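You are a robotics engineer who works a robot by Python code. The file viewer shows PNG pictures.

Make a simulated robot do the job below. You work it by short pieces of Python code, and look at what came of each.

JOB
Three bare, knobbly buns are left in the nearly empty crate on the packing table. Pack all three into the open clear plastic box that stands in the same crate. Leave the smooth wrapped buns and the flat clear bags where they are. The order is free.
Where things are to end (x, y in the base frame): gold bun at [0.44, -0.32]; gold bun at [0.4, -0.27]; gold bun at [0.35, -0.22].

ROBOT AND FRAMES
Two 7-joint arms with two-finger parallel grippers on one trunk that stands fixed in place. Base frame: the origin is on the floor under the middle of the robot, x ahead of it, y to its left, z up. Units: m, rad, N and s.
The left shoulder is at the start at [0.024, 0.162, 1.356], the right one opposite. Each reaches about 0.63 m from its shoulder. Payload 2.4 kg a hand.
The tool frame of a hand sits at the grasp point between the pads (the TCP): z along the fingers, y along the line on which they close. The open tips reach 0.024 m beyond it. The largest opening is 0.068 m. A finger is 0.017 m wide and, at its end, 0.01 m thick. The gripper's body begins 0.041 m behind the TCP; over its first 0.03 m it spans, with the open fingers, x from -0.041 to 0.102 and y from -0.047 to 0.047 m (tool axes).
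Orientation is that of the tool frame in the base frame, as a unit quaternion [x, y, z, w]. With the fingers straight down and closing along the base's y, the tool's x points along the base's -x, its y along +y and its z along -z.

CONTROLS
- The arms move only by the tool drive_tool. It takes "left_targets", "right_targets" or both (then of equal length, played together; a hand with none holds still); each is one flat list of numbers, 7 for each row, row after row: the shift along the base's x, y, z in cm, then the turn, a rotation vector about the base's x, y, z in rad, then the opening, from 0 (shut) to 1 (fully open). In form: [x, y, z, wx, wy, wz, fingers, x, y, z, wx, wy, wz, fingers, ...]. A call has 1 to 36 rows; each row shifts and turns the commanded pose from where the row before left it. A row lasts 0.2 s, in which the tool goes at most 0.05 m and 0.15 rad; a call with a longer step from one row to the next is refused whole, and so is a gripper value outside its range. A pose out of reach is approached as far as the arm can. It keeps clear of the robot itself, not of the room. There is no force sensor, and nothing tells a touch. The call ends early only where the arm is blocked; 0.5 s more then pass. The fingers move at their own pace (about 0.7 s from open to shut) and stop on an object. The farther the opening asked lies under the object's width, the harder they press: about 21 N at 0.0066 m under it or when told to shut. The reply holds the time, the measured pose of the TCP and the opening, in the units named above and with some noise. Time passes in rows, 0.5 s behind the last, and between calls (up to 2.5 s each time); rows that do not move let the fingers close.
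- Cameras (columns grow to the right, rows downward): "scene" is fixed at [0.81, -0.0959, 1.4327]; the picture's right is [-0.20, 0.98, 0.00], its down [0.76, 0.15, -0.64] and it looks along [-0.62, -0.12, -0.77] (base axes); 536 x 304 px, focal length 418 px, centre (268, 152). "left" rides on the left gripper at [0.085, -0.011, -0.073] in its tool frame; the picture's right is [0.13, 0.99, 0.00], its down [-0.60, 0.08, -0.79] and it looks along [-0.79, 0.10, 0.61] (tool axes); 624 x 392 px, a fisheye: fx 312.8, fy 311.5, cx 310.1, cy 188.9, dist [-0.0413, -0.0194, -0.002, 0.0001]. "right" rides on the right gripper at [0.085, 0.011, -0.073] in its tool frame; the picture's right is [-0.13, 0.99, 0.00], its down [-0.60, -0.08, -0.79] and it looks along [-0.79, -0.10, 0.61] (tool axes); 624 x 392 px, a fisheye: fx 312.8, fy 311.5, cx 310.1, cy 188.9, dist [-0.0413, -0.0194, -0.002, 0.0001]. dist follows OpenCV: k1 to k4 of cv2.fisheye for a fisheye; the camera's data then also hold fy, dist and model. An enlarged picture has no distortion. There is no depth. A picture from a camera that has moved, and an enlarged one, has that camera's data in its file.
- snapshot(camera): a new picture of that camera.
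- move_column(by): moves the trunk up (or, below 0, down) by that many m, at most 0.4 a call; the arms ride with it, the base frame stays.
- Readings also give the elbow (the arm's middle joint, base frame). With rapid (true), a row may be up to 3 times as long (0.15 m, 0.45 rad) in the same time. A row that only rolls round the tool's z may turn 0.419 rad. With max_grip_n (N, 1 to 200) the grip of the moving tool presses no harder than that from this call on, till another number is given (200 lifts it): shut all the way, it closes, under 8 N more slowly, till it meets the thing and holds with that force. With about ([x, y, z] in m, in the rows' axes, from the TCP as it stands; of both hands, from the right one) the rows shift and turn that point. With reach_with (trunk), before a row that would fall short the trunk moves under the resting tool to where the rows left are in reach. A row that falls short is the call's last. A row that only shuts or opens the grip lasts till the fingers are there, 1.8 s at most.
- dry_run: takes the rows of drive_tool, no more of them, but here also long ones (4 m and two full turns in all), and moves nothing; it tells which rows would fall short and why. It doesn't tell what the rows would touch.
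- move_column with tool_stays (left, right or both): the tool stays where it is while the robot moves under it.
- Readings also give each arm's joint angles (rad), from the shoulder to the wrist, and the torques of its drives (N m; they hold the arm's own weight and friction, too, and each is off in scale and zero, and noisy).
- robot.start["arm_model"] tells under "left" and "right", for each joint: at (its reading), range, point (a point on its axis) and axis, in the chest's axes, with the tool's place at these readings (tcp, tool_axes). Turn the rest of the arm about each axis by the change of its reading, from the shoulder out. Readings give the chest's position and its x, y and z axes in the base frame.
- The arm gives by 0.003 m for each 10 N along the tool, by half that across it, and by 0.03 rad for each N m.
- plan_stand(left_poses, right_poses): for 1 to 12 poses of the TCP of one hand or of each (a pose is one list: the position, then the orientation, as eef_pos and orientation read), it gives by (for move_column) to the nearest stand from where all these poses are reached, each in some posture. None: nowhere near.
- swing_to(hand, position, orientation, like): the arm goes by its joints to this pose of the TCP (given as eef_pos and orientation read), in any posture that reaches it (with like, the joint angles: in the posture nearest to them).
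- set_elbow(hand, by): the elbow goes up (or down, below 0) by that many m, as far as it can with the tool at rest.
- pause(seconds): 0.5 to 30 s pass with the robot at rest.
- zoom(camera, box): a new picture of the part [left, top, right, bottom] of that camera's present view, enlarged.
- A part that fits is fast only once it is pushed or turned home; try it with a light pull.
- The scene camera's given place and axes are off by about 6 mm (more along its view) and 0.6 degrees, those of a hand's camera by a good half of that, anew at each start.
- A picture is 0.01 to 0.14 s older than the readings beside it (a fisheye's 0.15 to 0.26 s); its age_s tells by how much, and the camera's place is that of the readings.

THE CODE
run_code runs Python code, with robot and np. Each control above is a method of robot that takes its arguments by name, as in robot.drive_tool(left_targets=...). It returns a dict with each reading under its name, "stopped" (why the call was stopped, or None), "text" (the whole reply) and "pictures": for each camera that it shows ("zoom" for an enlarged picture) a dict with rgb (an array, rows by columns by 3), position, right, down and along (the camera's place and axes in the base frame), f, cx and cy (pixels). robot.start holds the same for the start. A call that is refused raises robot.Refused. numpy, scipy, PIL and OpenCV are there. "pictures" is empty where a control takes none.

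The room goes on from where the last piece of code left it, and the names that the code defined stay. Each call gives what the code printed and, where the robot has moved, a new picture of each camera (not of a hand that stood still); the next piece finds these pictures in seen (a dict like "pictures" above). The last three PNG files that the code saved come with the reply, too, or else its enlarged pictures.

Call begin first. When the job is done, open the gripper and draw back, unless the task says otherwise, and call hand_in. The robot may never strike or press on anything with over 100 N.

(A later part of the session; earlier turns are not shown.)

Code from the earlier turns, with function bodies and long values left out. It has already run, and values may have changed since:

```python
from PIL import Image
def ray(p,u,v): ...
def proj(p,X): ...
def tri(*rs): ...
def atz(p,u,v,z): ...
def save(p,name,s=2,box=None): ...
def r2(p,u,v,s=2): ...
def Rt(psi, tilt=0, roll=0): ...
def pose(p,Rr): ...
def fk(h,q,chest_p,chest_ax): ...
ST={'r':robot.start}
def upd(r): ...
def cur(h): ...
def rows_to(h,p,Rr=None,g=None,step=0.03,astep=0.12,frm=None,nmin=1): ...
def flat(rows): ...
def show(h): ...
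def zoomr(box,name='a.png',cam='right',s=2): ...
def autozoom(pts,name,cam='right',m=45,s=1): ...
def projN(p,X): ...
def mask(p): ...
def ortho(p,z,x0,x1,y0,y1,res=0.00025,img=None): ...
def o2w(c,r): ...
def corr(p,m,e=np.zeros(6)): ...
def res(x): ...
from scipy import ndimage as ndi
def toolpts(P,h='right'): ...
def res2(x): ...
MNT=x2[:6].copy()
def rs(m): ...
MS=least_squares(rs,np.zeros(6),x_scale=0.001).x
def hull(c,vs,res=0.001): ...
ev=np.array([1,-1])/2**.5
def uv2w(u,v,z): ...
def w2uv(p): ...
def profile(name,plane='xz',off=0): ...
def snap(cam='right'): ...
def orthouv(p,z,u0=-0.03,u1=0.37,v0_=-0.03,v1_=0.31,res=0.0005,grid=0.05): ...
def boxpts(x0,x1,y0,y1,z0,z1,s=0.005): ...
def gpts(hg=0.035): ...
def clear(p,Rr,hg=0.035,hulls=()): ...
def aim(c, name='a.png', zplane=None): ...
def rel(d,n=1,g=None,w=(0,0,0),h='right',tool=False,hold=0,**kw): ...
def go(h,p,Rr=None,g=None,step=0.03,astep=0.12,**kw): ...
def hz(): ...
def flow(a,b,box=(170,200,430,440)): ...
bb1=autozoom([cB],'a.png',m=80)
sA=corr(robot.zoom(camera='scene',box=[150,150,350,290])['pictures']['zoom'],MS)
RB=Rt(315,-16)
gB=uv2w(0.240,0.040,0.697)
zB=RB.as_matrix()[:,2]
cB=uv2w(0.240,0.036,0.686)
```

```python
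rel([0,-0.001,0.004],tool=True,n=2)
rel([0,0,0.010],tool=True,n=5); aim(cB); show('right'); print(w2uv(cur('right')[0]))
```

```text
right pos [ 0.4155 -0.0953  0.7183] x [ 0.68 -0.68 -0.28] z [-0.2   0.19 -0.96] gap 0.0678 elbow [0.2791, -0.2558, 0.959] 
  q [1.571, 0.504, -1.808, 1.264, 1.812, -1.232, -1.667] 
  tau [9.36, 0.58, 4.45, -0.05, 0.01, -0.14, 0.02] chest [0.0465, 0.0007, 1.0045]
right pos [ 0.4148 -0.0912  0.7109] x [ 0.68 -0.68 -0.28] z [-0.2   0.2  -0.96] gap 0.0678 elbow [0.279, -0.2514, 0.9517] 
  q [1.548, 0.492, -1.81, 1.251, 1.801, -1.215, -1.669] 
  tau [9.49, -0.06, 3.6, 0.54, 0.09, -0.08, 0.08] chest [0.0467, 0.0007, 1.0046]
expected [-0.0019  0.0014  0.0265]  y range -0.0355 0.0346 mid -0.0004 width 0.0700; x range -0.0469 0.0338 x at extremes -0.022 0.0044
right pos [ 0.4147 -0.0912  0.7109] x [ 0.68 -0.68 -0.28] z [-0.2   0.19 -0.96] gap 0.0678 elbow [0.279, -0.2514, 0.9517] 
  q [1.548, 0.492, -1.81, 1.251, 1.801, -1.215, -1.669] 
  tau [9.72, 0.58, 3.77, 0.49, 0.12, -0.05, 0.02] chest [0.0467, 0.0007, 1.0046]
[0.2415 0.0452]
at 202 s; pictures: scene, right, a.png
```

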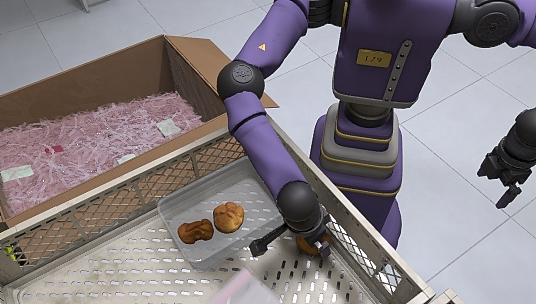

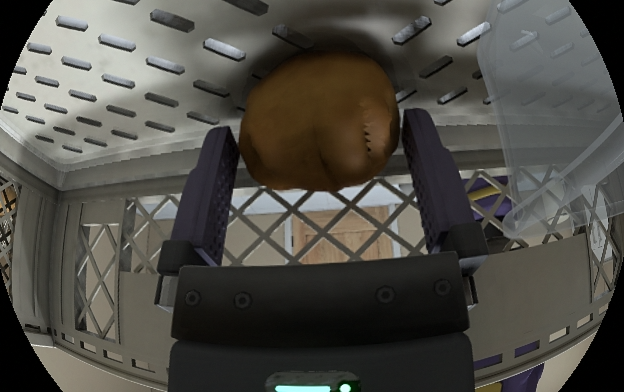

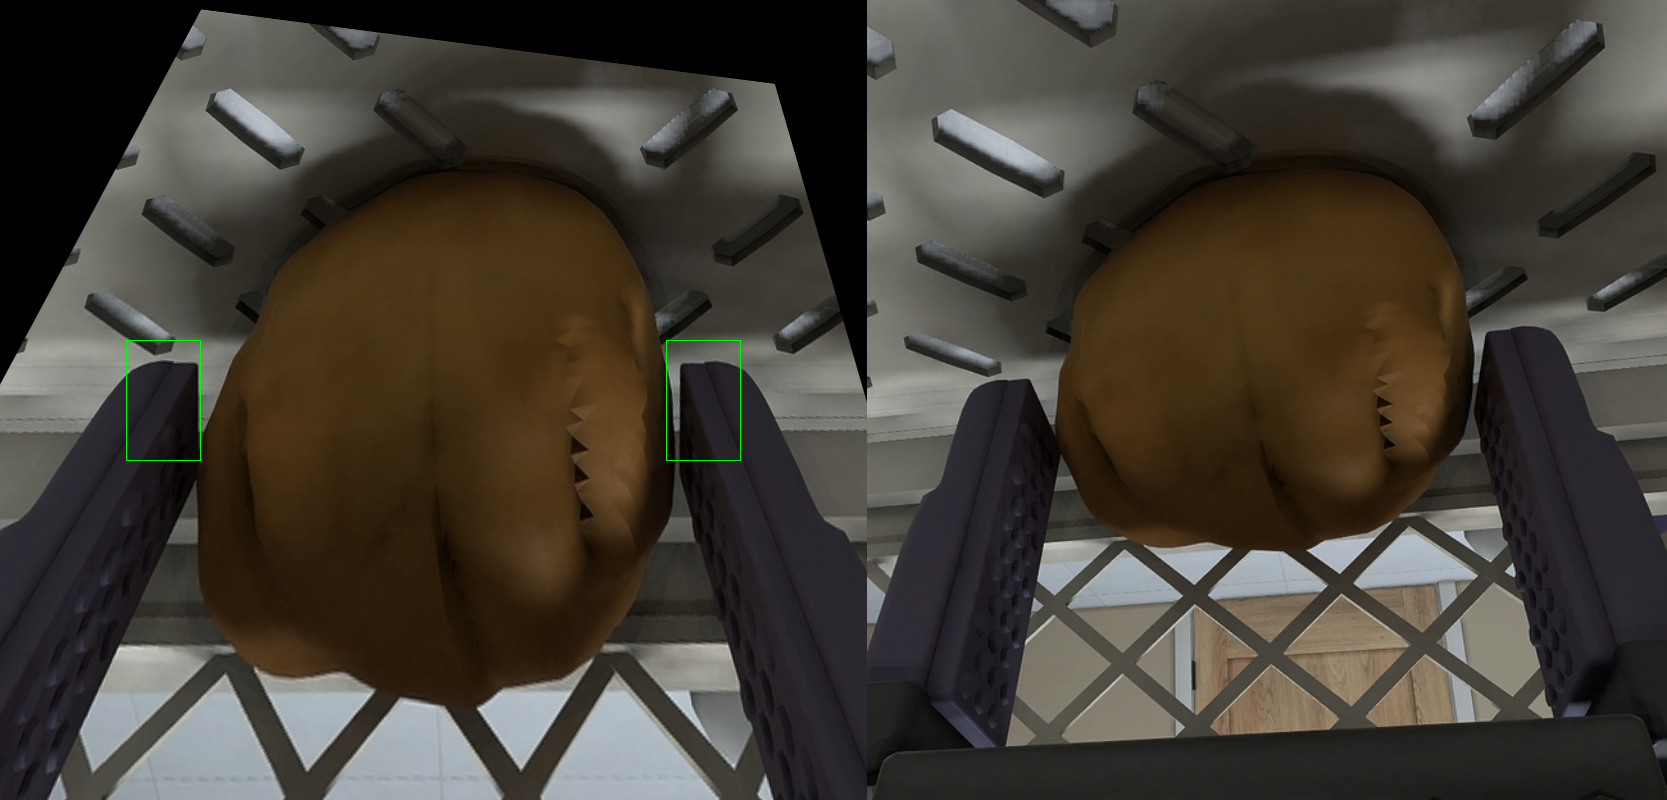

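```python
rel([-0.001,0,0.0145],tool=True,n=8); aim(cB); show('right'); print(w2uv(cur('right')[0]),clear(*cur('right')))
```

```text
right pos [ 0.4105 -0.0887  0.6962] x [ 0.68 -0.68 -0.28] z [-0.2   0.2  -0.96] gap 0.0678 elbow [0.2797, -0.2491, 0.9437] 
  q [1.515, 0.476, -1.813, 1.232, 1.785, -1.189, -1.67] 
  tau [9.38, 0.05, 3.42, 0.66, 0.06, -0.02, 0.06] chest [0.0467, 0.0007, 1.0046]
expected [-0.0013  0.0002  0.011 ]  y range -0.0377 0.0341 mid -0.0018 width 0.0718; x range -0.0513 0.0354 x at extremes -0.0246 -0.0072
right pos [ 0.4104 -0.0886  0.6962] x [ 0.68 -0.68 -0.28] z [-0.2   0.19 -0.96] gap 0.0678 elbow [0.2797, -0.2491, 0.9437] 
  q [1.515, 0.476, -1.813, 1.232, 1.784, -1.189, -1.67] 
  tau [9.61, 0.56, 3.58, 0.32, 0.11, -0.05, 0.02] chest [0.0467, 0.0007, 1.0046]
[0.2403 0.0403] {'fing': 'w21 b9 f3', 'mount': 'w33 b7 f50', 'rail': 'w29 b18 f62', 'motor': 'w10 b44 f74', 'wrist': 'w27 b40 f100', 'cam': 'w95 b24 f61'}
at 204 s; pictures: scene, right, a.png
```

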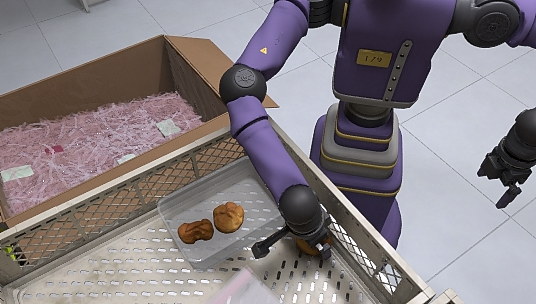

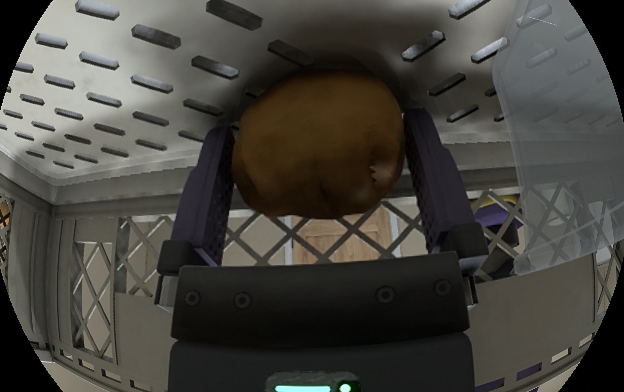

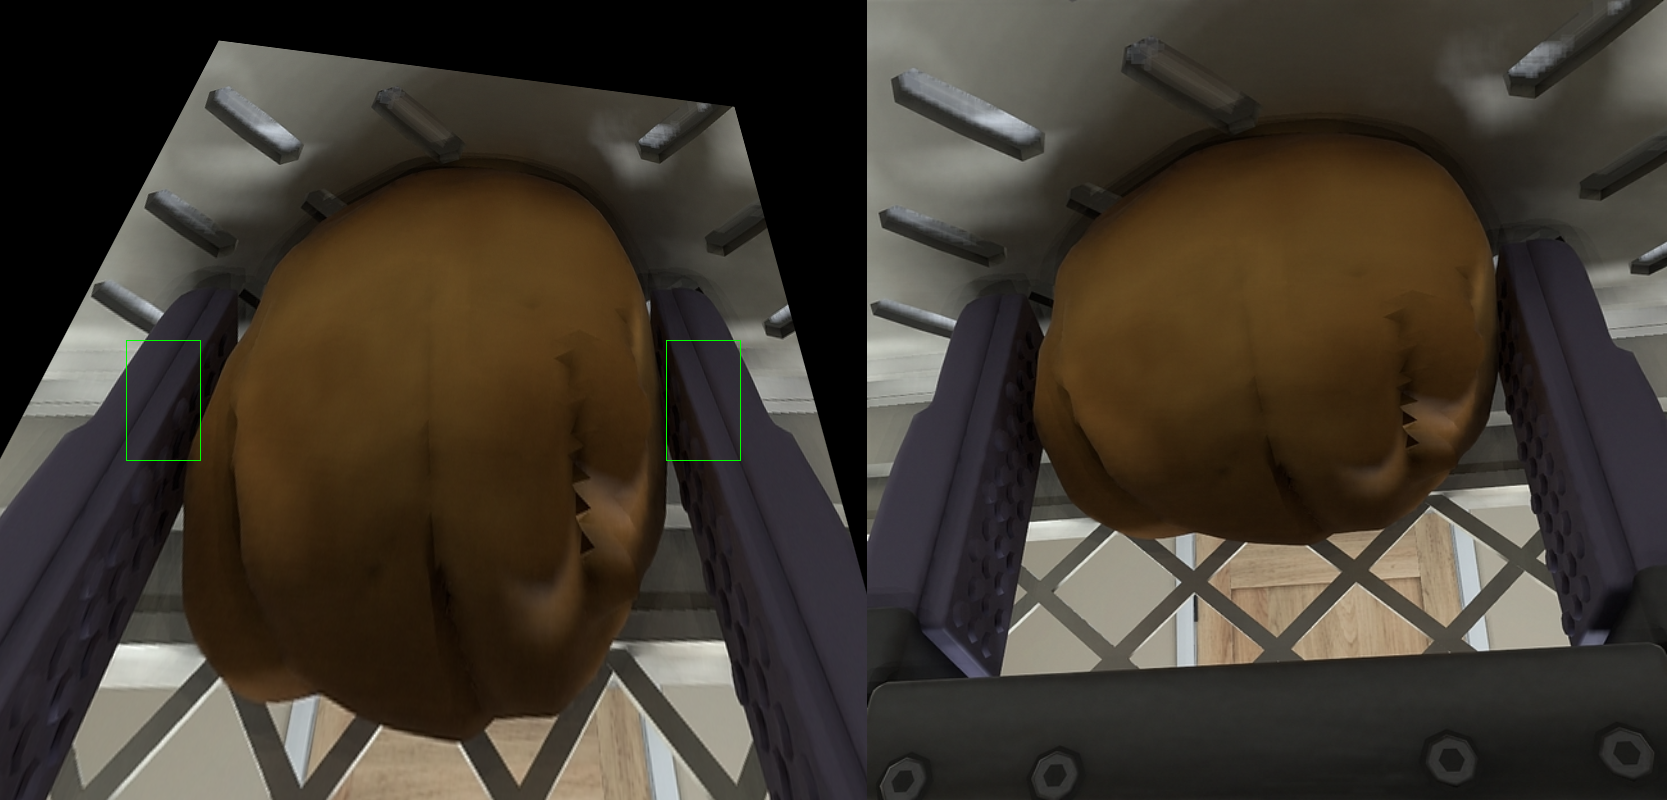

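```python
rel([0,0,0],g=0.875,hold=3,max_grip_n=2); upd(robot.pause(seconds=1)); show('right')
q1=hz()
rel([0.002,0,-0.014],tool=True,n=5,hold=2); upd(robot.pause(seconds=1)); q2=hz()
upd(robot.pause(seconds=4)); q3=hz()
Image.fromarray(np.hstack([q1,q2,q3])).save('a.png'); show('right'); print(flow(q1,q2),flow(q2,q3))
```

```text
right pos [ 0.4116 -0.0896  0.6964] x [ 0.68 -0.68 -0.28] z [-0.2   0.2  -0.96] gap 0.0596 elbow [0.2793, -0.2519, 0.9448] 
  q [1.515, 0.478, -1.81, 1.232, 1.785, -1.19, -1.676] 
  tau [9.77, 0.45, 3.62, 0.44, 0.09, -0.03, 0.04] chest [0.0467, 0.0007, 1.0046]
right pos [ 0.4116 -0.0896  0.6964] x [ 0.68 -0.68 -0.28] z [-0.2   0.2  -0.96] gap 0.0596 elbow [0.2793, -0.2519, 0.9448] 
  q [1.515, 0.478, -1.81, 1.232, 1.785, -1.19, -1.676] 
  tau [9.74, 0.38, 3.67, 0.42, 0.1, -0.06, 0.02] chest [0.0467, 0.0007, 1.0046]
right pos [ 0.4153 -0.0937  0.7107] x [ 0.68 -0.68 -0.28] z [-0.19  0.2  -0.96] gap 0.0592 elbow [0.2805, -0.2541, 0.9526] 
  q [1.539, 0.497, -1.796, 1.246, 1.794, -1.22, -1.677] 
  tau [9.83, -0.04, 3.79, 0.22, 0.1, -0.04, 0.03] chest [0.0467, 0.0007, 1.0046]
right pos [ 0.4152 -0.0937  0.7106] x [ 0.68 -0.68 -0.28] z [-0.2   0.2  -0.96] gap 0.0592 elbow [0.2805, -0.2541, 0.9526] 
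  q [1.539, 0.497, -1.796, 1.246, 1.794, -1.22, -1.677] 
  tau [9.73, 0.52, 3.72, 0.36, 0.11, -0.06, 0.03] chest [0.0467, 0.0007, 1.0046]
(array([ -9.7, -30.2], dtype=float32), 0.919) (array([-0.8, -5.1], dtype=float32), 0.998)
at 213 s; pictures: scene, right, a.png
```

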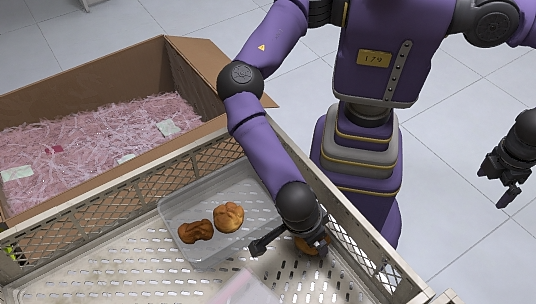

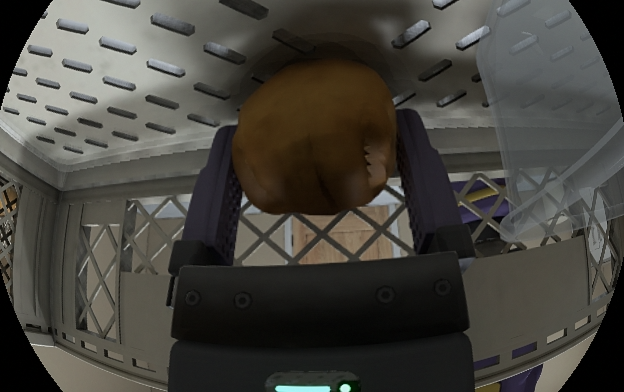

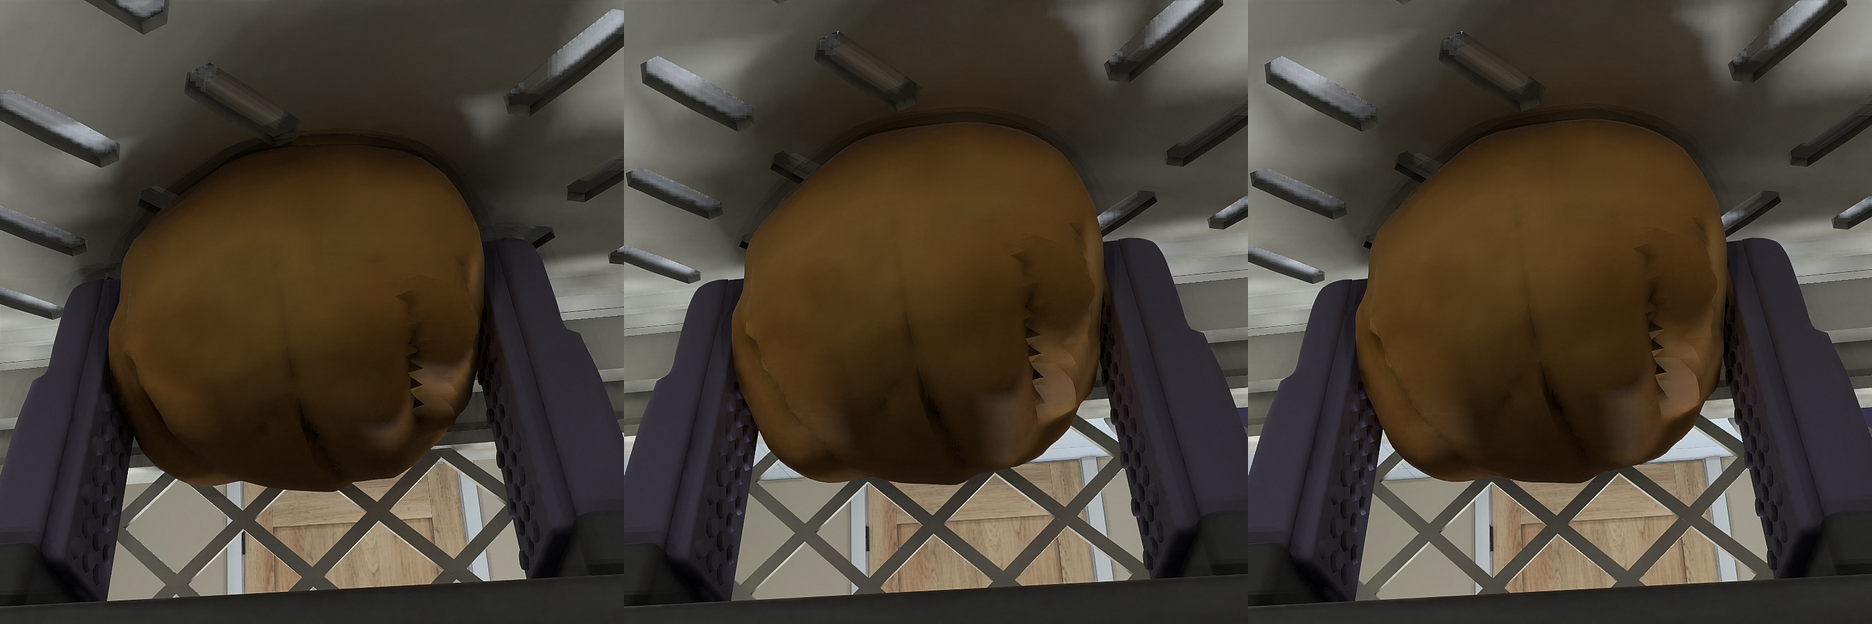

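```python
rel(np.r_[ev*0.010,0],n=4)
rel(np.r_[ev*0.002,-0.0135],n=6,hold=1); q4=hz()
rel([0,0,0],g=1.0,hold=4); upd(robot.pause(seconds=1)); q5=hz()
Image.fromarray(np.hstack([q4,q5])).save('b.png')
cB=uv2w(0.240,0.051,0.686); aim(cB); print(w2uv(cur('right')[0]))
```

```text
right pos [ 0.4231 -0.1015  0.7091] x [ 0.68 -0.68 -0.28] z [-0.19  0.2  -0.96] gap 0.0592 elbow [0.2795, -0.2543, 0.9501] 
  q [1.536, 0.492, -1.785, 1.19, 1.806, -1.239, -1.728] 
  tau [9.52, -0.02, 3.75, 0.24, 0.12, -0.11, 0.01] chest [0.0467, 0.0007, 1.0046]
right pos [ 0.4232 -0.1027  0.6961] x [ 0.68 -0.68 -0.28] z [-0.2   0.2  -0.96] gap 0.0596 elbow [0.2815, -0.2489, 0.9421] 
  q [1.499, 0.471, -1.782, 1.138, 1.798, -1.222, -1.759] 
  tau [9.69, 0.0, 3.35, 0.29, 0.05, -0.08, 0.04] chest [0.0466, 0.0007, 1.0047]
right pos [ 0.4235 -0.1028  0.6963] x [ 0.68 -0.68 -0.28] z [-0.2   0.19 -0.96] gap 0.0681 elbow [0.2815, -0.2489, 0.9421] 
  q [1.499, 0.469, -1.782, 1.134, 1.798, -1.225, -1.761] 
  tau [9.83, 0.35, 3.6, 0.46, 0.1, -0.07, 0.04] chest [0.0467, 0.0007, 1.0046]
expected [-0.0054 -0.0005  0.0123]  y range -0.0398 0.0338 mid -0.0030 width 0.0736; x range -0.0553 0.0321 x at extremes -0.0181 -0.0097
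[0.2395 0.0596]
at 219 s; pictures: scene, right, b.png, a.png
```

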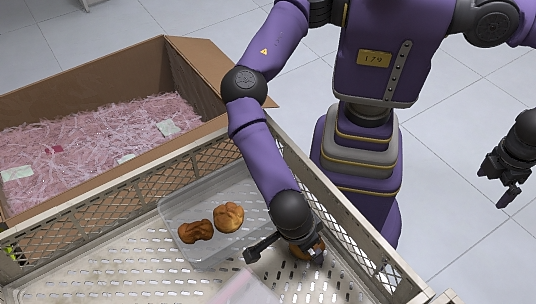

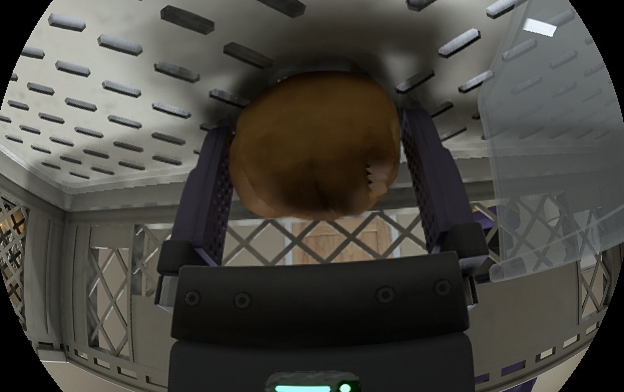

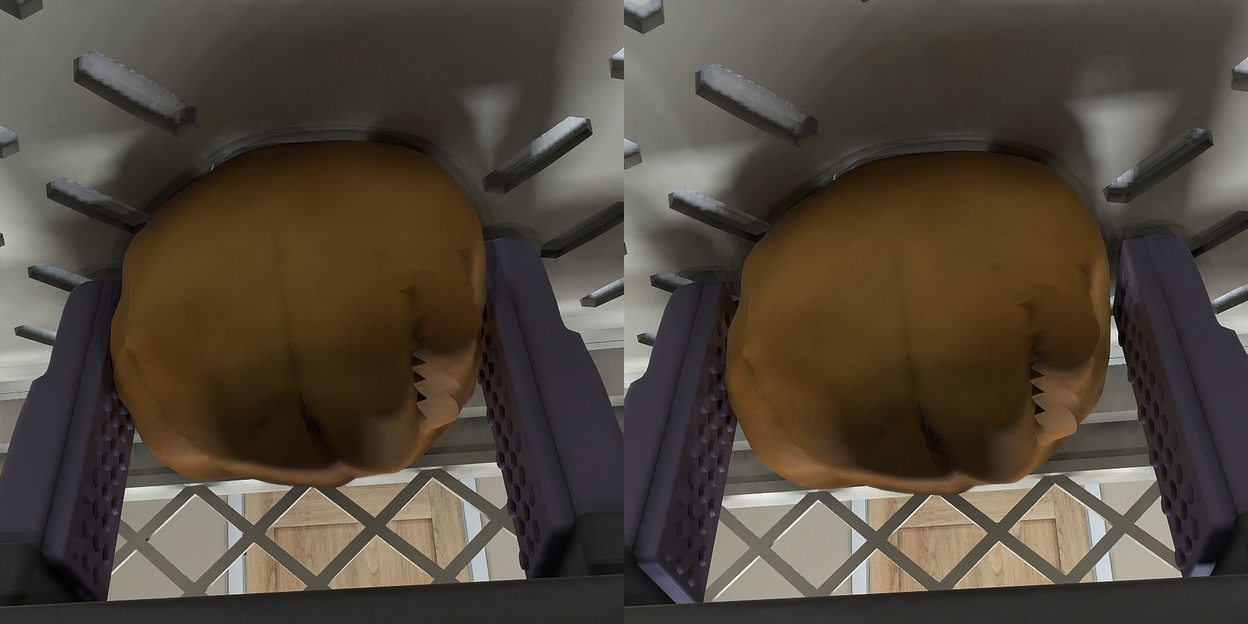

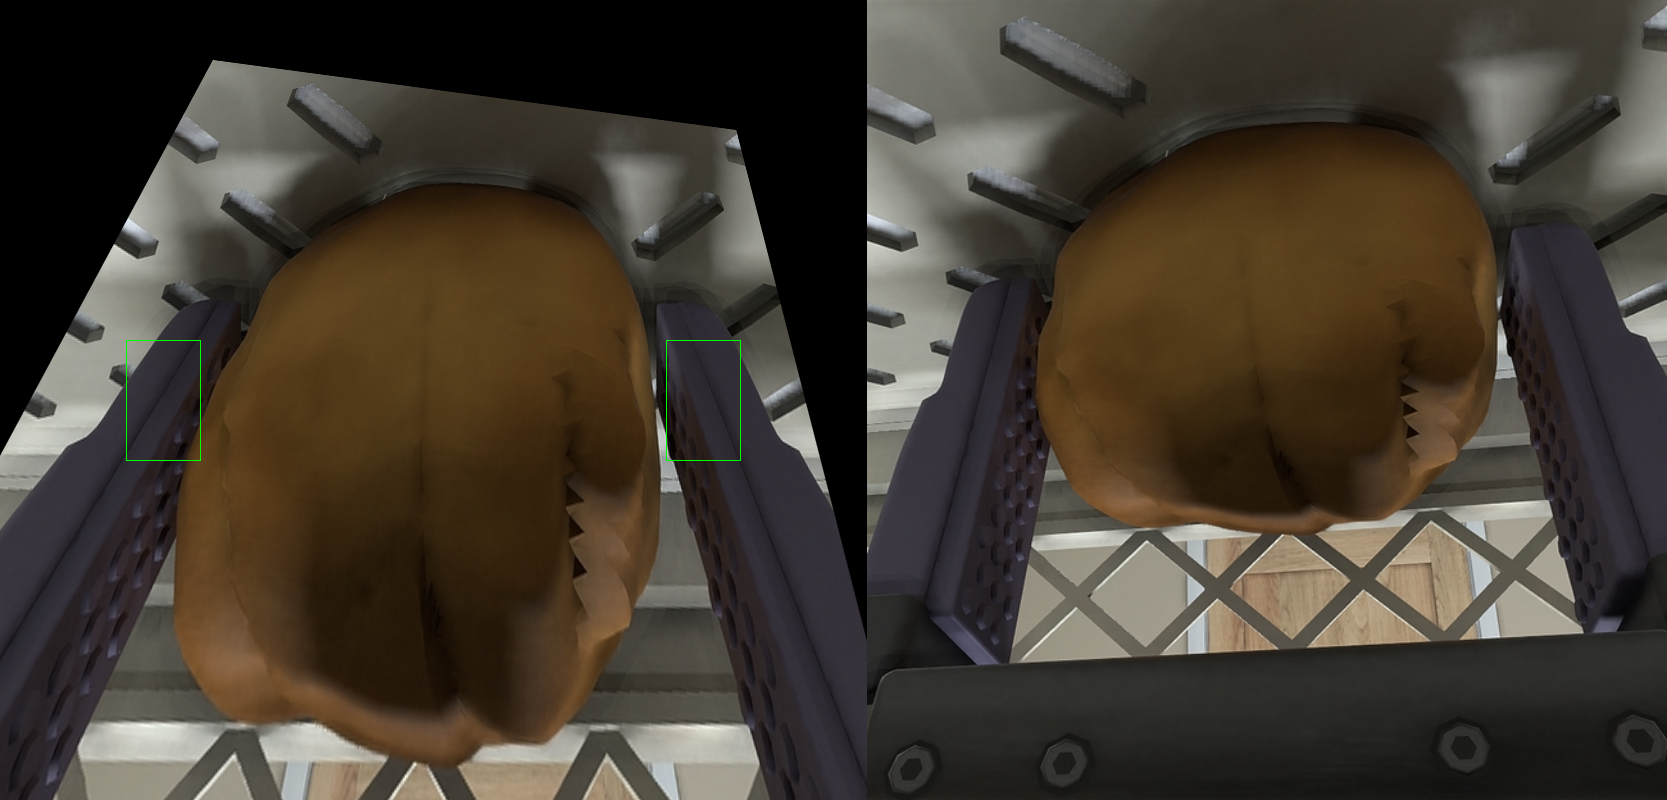

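```python
rel([0.001,-0.001,0],tool=True)
rel([0,0,0],g=0.825,hold=3,max_grip_n=2.5); upd(robot.pause(seconds=1)); show('right')
q1=hz()
rel([0,0,0.016],n=5,hold=2); upd(robot.pause(seconds=1)); q2=hz()
upd(robot.pause(seconds=4)); q3=hz()
Image.fromarray(np.hstack([q1,q2,q3])).save('a.png'); show('right'); print(flow(q1,q2),flow(q2,q3))
```

```text
right pos [ 0.4245 -0.1008  0.6963] x [ 0.68 -0.68 -0.28] z [-0.2   0.2  -0.96] gap 0.0681 elbow [0.2797, -0.2456, 0.9427] 
  q [1.496, 0.459, -1.78, 1.115, 1.801, -1.227, -1.77] 
  tau [9.76, 0.62, 3.42, 0.44, 0.09, -0.06, 0.05] chest [0.0468, 0.0008, 1.0046]
right pos [ 0.4254 -0.1006  0.6955] x [ 0.68 -0.68 -0.28] z [-0.2   0.19 -0.96] gap 0.0565 elbow [0.2797, -0.2456, 0.9427] 
  q [1.497, 0.457, -1.778, 1.112, 1.799, -1.234, -1.77] 
  tau [9.61, 0.06, 3.44, 0.17, 0.1, -0.08, 0.04] chest [0.0467, 0.0007, 1.0046]
right pos [ 0.4253 -0.1006  0.6955] x [ 0.68 -0.68 -0.28] z [-0.2   0.19 -0.96] gap 0.0565 elbow [0.2797, -0.2456, 0.9427] 
  q [1.497, 0.457, -1.778, 1.112, 1.799, -1.232, -1.77] 
  tau [9.9, 0.39, 3.42, 0.23, 0.11, -0.05, 0.02] chest [0.0467, 0.0007, 1.0046]
right pos [ 0.4248 -0.1021  0.7122] x [ 0.68 -0.68 -0.28] z [-0.2   0.19 -0.96] gap 0.0565 elbow [0.2816, -0.2519, 0.9486] 
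  q [1.531, 0.482, -1.766, 1.164, 1.799, -1.264, -1.738] 
  tau [10.33, 0.71, 3.56, 0.34, 0.13, -0.07, 0.01] chest [0.0467, 0.0007, 1.0046]
right pos [ 0.4248 -0.1022  0.7121] x [ 0.68 -0.68 -0.28] z [-0.2   0.19 -0.96] gap 0.0565 elbow [0.2816, -0.2519, 0.9486] 
  q [1.531, 0.482, -1.766, 1.164, 1.799, -1.264, -1.738] 
  tau [9.99, 0.29, 3.68, 0.47, 0.12, -0.09, 0.04] chest [0.0467, 0.0007, 1.0046]
(array([ -3.9, -19. ], dtype=float32), 0.981) (array([-0.3, -1.7], dtype=float32), 0.996)
at 229 s; pictures: scene, right, a.png
```

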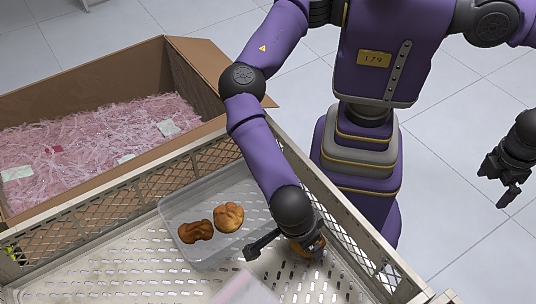

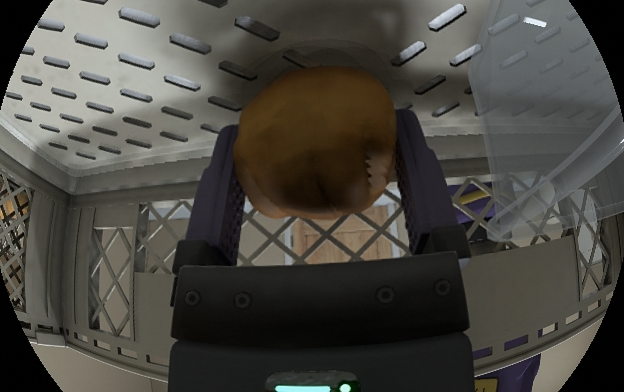

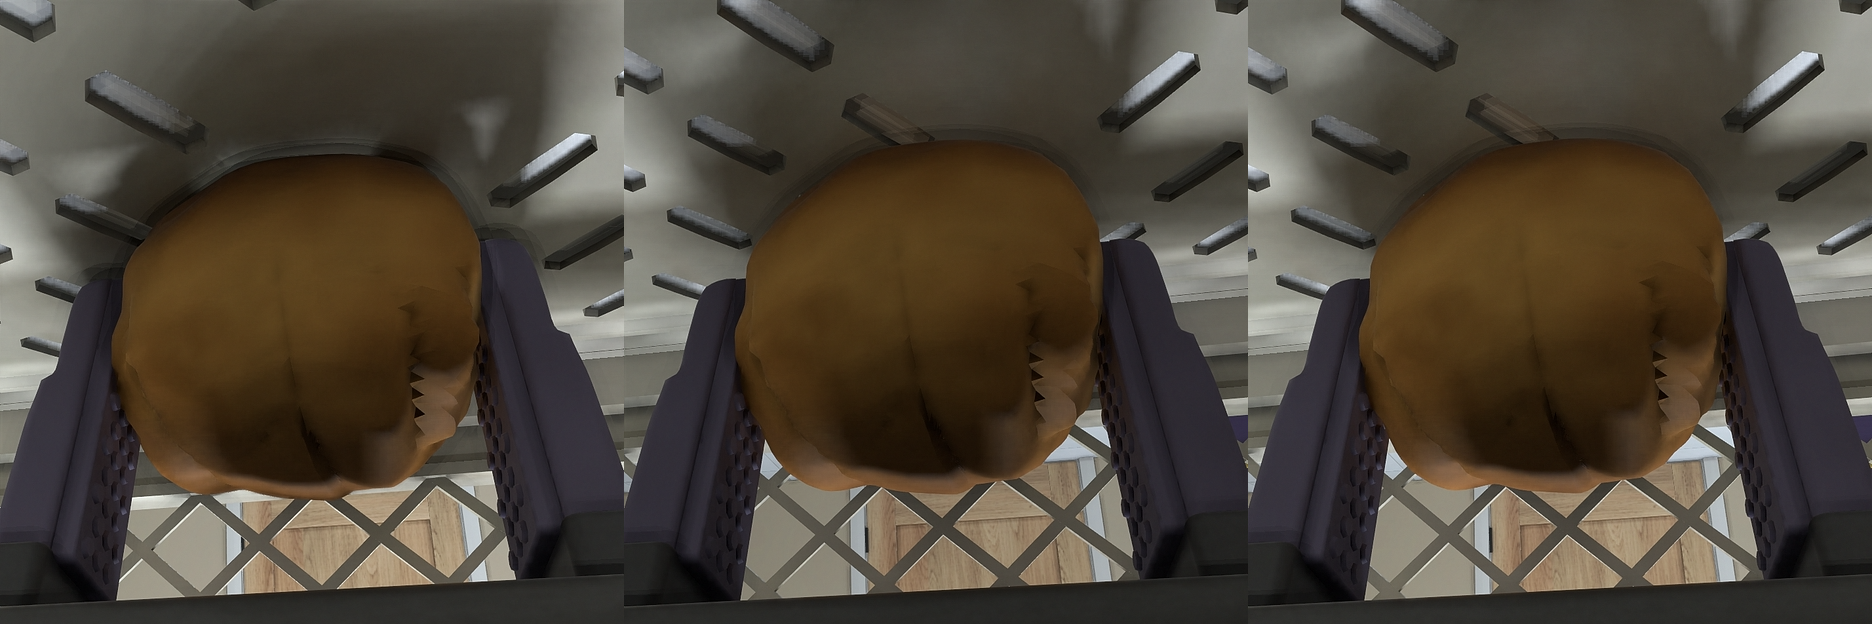

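```python
RP=Rt(315,-11); tB=uv2w(0.105,0.0905,0.6985); print(tB,clear(tB,RP))
go('right',uv2w(0.240,0.075,0.795),RB,step=0.01)
go('right',uv2w(0.105,0.0905,0.795),RP,step=0.012)
q4=hz(); Image.fromarray(np.hstack([q3,q4])).save('a.png')
q=zoomr([200,130,310,240],'b.png','scene',2)
print(robot.dry_run(right_targets=flat(rows_to('right',tB,RP)))['text'])
```

```text
[ 0.35023938 -0.21974695  0.6985    ] {'fing': 'w58 b26 f6', 'mount': 'w57 b25 f54', 'rail': 'w68 b29 f67', 'motor': 'w56 b12 f75', 'wrist': 'w69 b54 f108', 'cam': 'w74 b47 f74'}
right pos [ 0.4337 -0.1125  0.7938] x [ 0.68 -0.68 -0.28] z [-0.19  0.2  -0.96] gap 0.0565 elbow [0.2779, -0.2671, 0.9927] 
  q [1.723, 0.565, -1.728, 1.271, 1.885, -1.424, -1.698] 
  tau [9.9, -0.14, 3.87, 0.12, 0.13, -0.07, 0.01] chest [0.0479, 0.0006, 1.0027]
right pos [ 0.3518 -0.2204  0.7953] x [ 0.69 -0.7  -0.19] z [-0.14  0.14 -0.98] gap 0.0565 elbow [0.1894, -0.3668, 0.9967] 
  q [1.813, 1.124, -1.81, 1.848, 1.742, -1.403, -1.66] 
  tau [7.15, -0.5, 4.06, 0.3, 0.07, -0.06, 0.03] chest [0.0463, 0.0, 1.0012]
every row is in reach
at 236 s; pictures: scene, right, a.png, b.png
```

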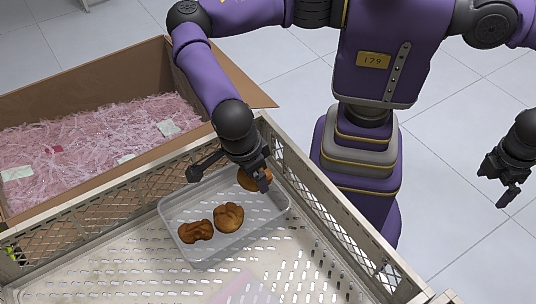

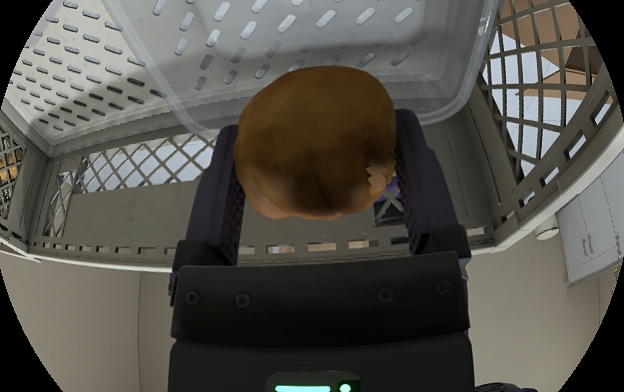

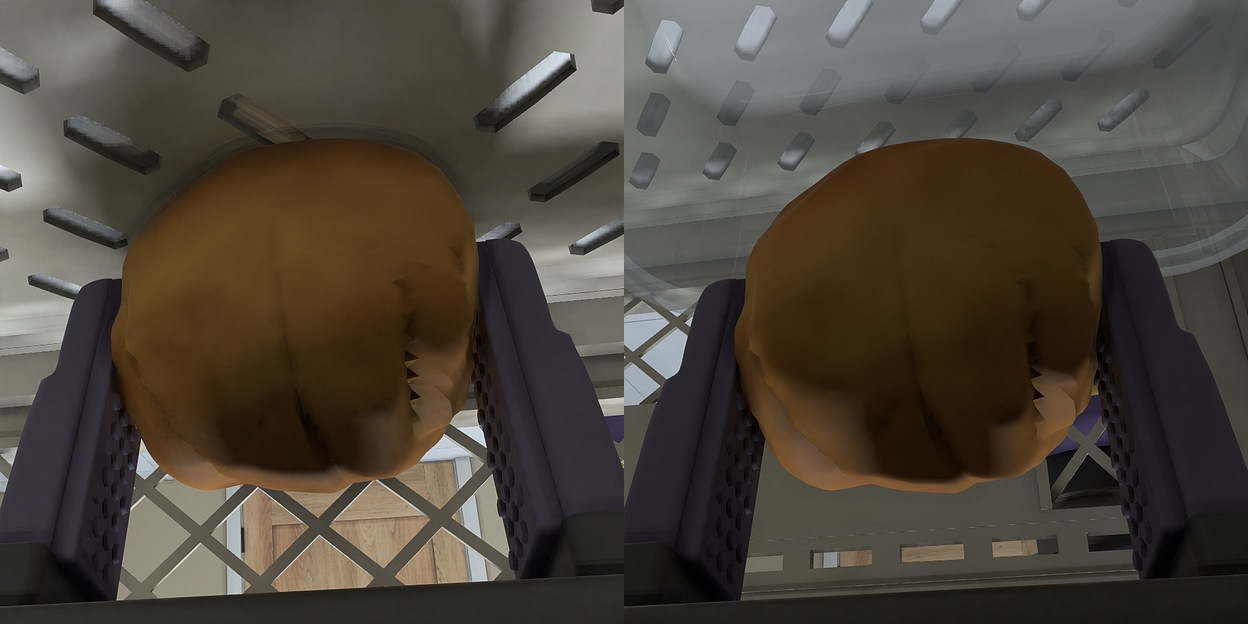

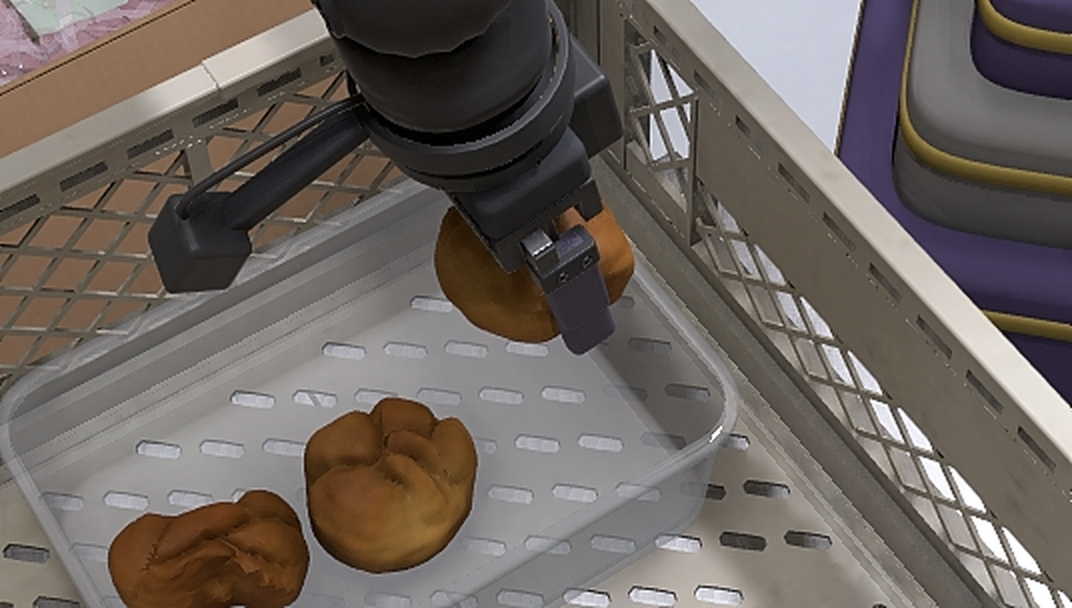

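```python
go('right',uv2w(0.105,0.0915,0.735),RP,step=0.008); print(w2uv(cur('right')[0]))
sB=corr(robot.zoom(camera='scene',box=[180,140,310,260])['pictures']['zoom'],MS)
kw=dict(u0=0.0,u1=0.2,v0_=0.01,v1_=0.21,res=0.0003,grid=0.02)
Image.fromarray(np.hstack([orthouv(sB,cur('right')[0][2]-0.011,**kw),orthouv(sB,0.686,**kw)])).save('a.png')
```

```text
right pos [ 0.3495 -0.2191  0.7364] x [ 0.69 -0.7  -0.19] z [-0.13  0.13 -0.98] gap 0.0565 elbow [0.1942, -0.3584, 0.9767] 
  q [1.655, 1.08, -1.85, 1.784, 1.644, -1.239, -1.686] 
  tau [7.08, 0.69, 3.92, 0.46, 0.05, -0.04, 0.03] chest [0.0463, 0.0, 1.0012]
[0.1049 0.0895]
at 239 s; pictures: scene, right, a.png
```

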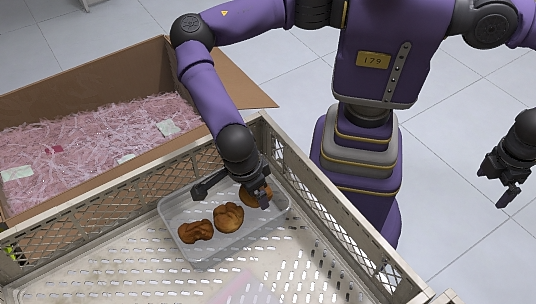

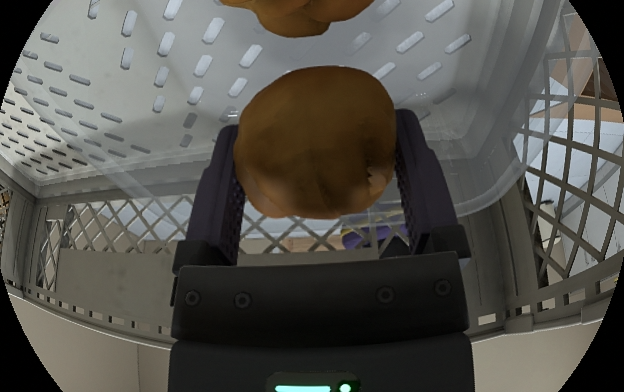

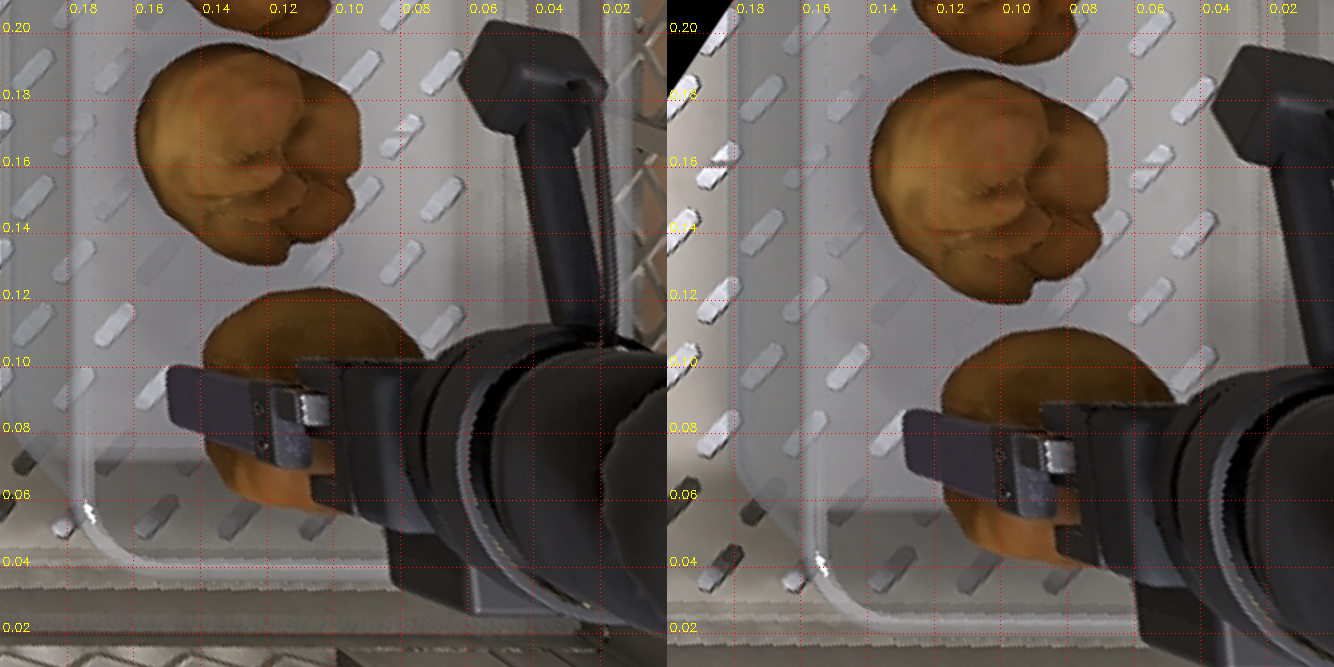

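```python
rel(np.r_[-ev*0.004,-0.004],n=2,hold=1)
upd(robot.pause(seconds=0.5)); p=cur('right')[0]; print(w2uv(p))
rel([0,0,0.712-p[2]],n=5,hold=1); q5=hz(); print(w2uv(cur('right')[0]))
p=cur('right')[0]; rel([0,0,0.6995-p[2]],n=5,hold=1); q6=hz(); print(w2uv(cur('right')[0]),clear(*cur('right')))
Image.fromarray(np.hstack([q5,q6])).save('a.png')
```

```text
right pos [ 0.3476 -0.2169  0.7335] x [ 0.69 -0.7  -0.19] z [-0.13  0.13 -0.98] gap 0.0565 elbow [0.1977, -0.3596, 0.978] 
  q [1.644, 1.079, -1.854, 1.798, 1.63, -1.225, -1.669] 
  tau [6.82, 0.22, 3.95, 0.59, 0.07, -0.03, 0.02] chest [0.0463, 0.0, 1.0011]
[0.1051 0.0865]
right pos [ 0.3458 -0.2159  0.7107] x [ 0.69 -0.7  -0.19] z [-0.13  0.13 -0.98] gap 0.0565 elbow [0.2006, -0.355, 0.9705] 
  q [1.585, 1.049, -1.864, 1.756, 1.604, -1.169, -1.679] 
  tau [6.72, 1.36, 3.84, 0.37, 0.05, 0.02, 0.01] chest [0.0464, 0.0001, 1.0012]
[0.1046 0.0846]
right pos [ 0.3471 -0.2175  0.7009] x [ 0.69 -0.7  -0.19] z [-0.13  0.14 -0.98] gap 0.0565 elbow [0.2009, -0.3567, 0.9613] 
  q [1.557, 1.038, -1.869, 1.73, 1.593, -1.143, -1.691] 
  tau [6.74, 0.63, 3.78, 0.52, 0.11, 0.02, 0.0] chest [0.0463, 0.0001, 1.0012]
[0.1044 0.0867] {'fing': 'w58 b24 f8', 'mount': 'w57 b26 f57', 'rail': 'w67 b26 f70', 'motor': 'w52 b10 f77', 'wrist': 'w65 b54 f110', 'cam': 'w73 b45 f77'}
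at 243 s; pictures: scene, right, a.png
```

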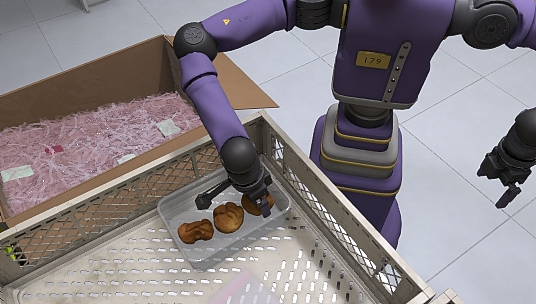

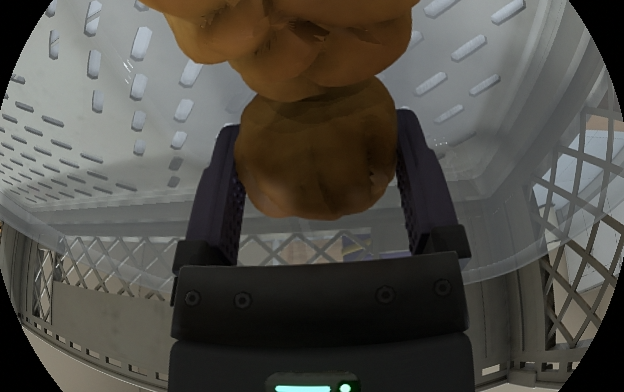

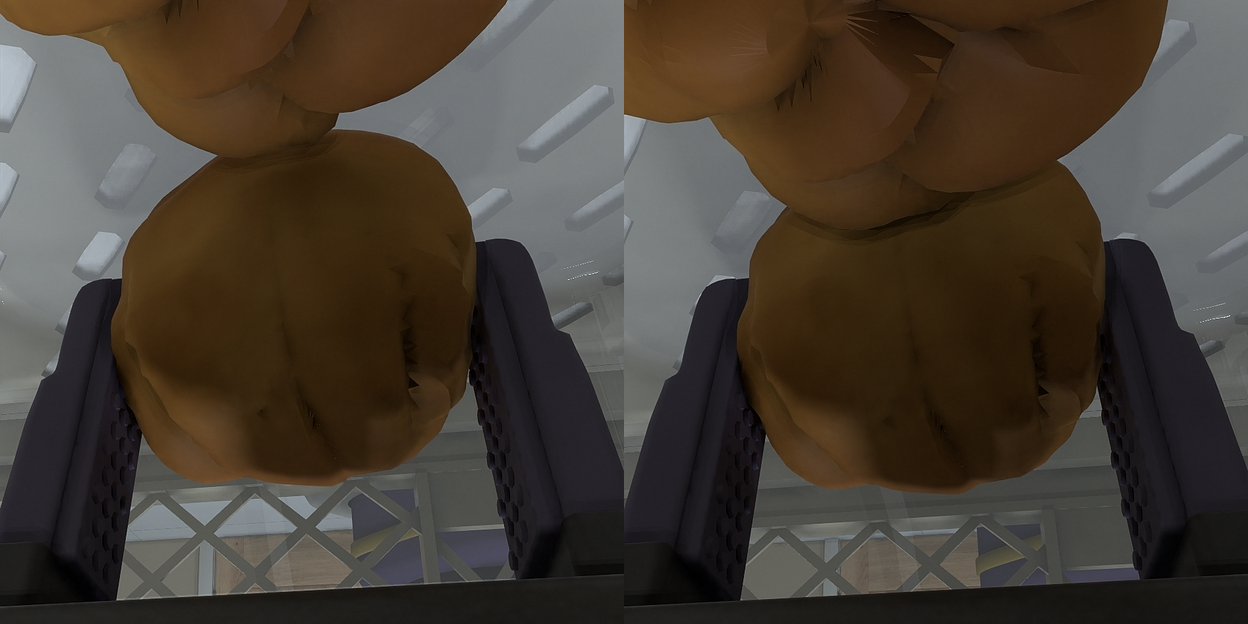

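```python
rel([0,0,-0.002],hold=2)
rel([0,0,0],g=1.0,hold=4); upd(robot.pause(seconds=1)); assert ST['r']['right_finger_gap']>0.066
q7=hz()
rel([0,0,-0.035],tool=True,n=10,hold=1); q8=hz()
Image.fromarray(np.hstack([q7,q8])).save('a.png'); print(w2uv(cur('right')[0]))
```

```text
right pos [ 0.3471 -0.2169  0.6988] x [ 0.69 -0.7  -0.19] z [-0.13  0.14 -0.98] gap 0.0565 elbow [0.1998, -0.3539, 0.9627] 
  q [1.55, 1.033, -1.871, 1.724, 1.592, -1.136, -1.693] 
  tau [6.94, 1.45, 3.52, 0.63, 0.01, -0.02, 0.03] chest [0.0463, 0.0001, 1.0012]
right pos [ 0.3468 -0.2167  0.6976] x [ 0.69 -0.7  -0.19] z [-0.13  0.14 -0.98] gap 0.0682 elbow [0.2029, -0.3548, 0.9632] 
  q [1.548, 1.031, -1.871, 1.721, 1.592, -1.134, -1.693] 
  tau [7.28, 1.06, 3.48, 0.71, 0.05, -0.05, 0.04] chest [0.0463, 0.0001, 1.0012]
right pos [ 0.3524 -0.2211  0.7319] x [ 0.69 -0.7  -0.19] z [-0.13  0.14 -0.98] gap 0.0682 elbow [0.2004, -0.3603, 0.9794] 
  q [1.672, 1.07, -1.883, 1.765, 1.656, -1.22, -1.7] 
  tau [6.67, 0.08, 3.99, 0.22, 0.1, -0.12, -0.02] chest [0.0475, -0.0004, 0.999]
[0.1056 0.093 ]
at 248 s; pictures: scene, right, a.png
```

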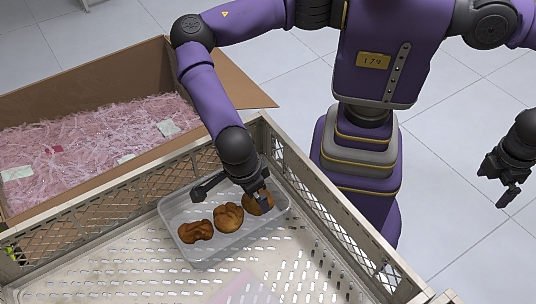

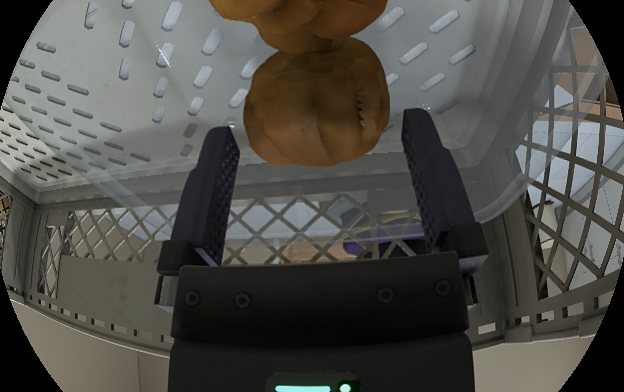

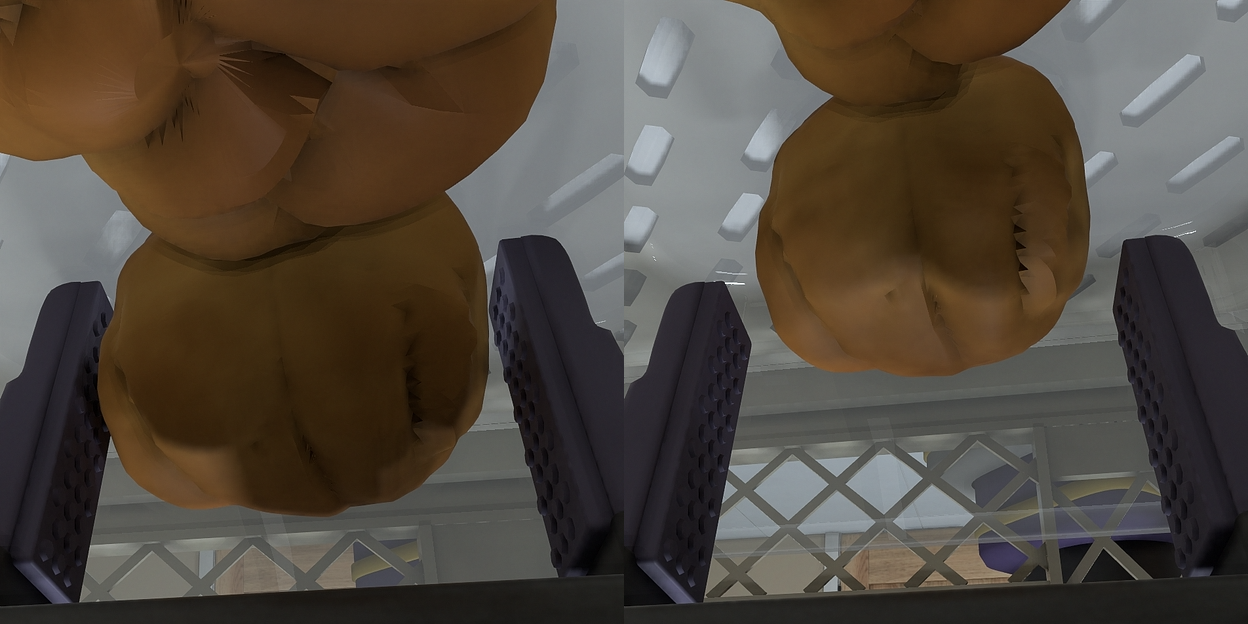

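```python
go('right',uv2w(0.11,0.11,0.86),Rt(315,-5),step=0.02)
go('right',uv2w(0.105,0.14,0.89),Rt(315,30))
fin=snap(); fz=zoomr([160,0,470,270],'b.png',s=1); q=corr(fz,MNT)
im=orthouv(q,0.688,u0=0.0,u1=0.21,v0_=0.02,v1_=0.30,res=0.0004,grid=0); m=mask({'rgb':im})
lab,n=ndi.label(ndi.binary_opening(m,iterations=14))
for l in range(1,n+1):
    i,j=np.nonzero(lab==l); print(uv2w(0.21-j.mean()*0.0004,0.30-i.mean()*0.0004,0)[:2].round(3),len(i))
Image.fromarray(np.hstack([im,orthouv(q,0.738,u0=0.0,u1=0.21,v0_=0.02,v1_=0.30,res=0.0004,grid=0.05)])).save('a.png')
```

```text
right pos [ 0.3666 -0.2303  0.8609] x [ 0.71 -0.7  -0.09] z [-0.06  0.06 -1.  ] gap 0.0682 elbow [0.189, -0.3608, 1.0233] 
  q [1.946, 1.115, -1.719, 1.836, 1.751, -1.587, -1.641] 
  tau [7.1, -0.34, 4.25, -0.02, -0.02, -0.04, 0.03] chest [0.0471, -0.0002, 1.0032]
right pos [ 0.3857 -0.2543  0.8908] x [ 0.61 -0.61  0.5 ] z [ 0.36 -0.35 -0.86] gap 0.0682 elbow [0.1827, -0.3705, 1.0335] 
  q [2.035, 1.138, -1.758, 2.157, 1.196, -1.676, -1.374] 
  tau [6.75, -1.22, 3.98, -0.1, -0.44, -0.09, 0.02] chest [0.047, -0.0001, 1.0032]
[ 0.442 -0.323] 14356
[ 0.397 -0.266] 20653
[ 0.346 -0.215] 22821
at 253 s; pictures: scene, right, b.png, a.png
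```

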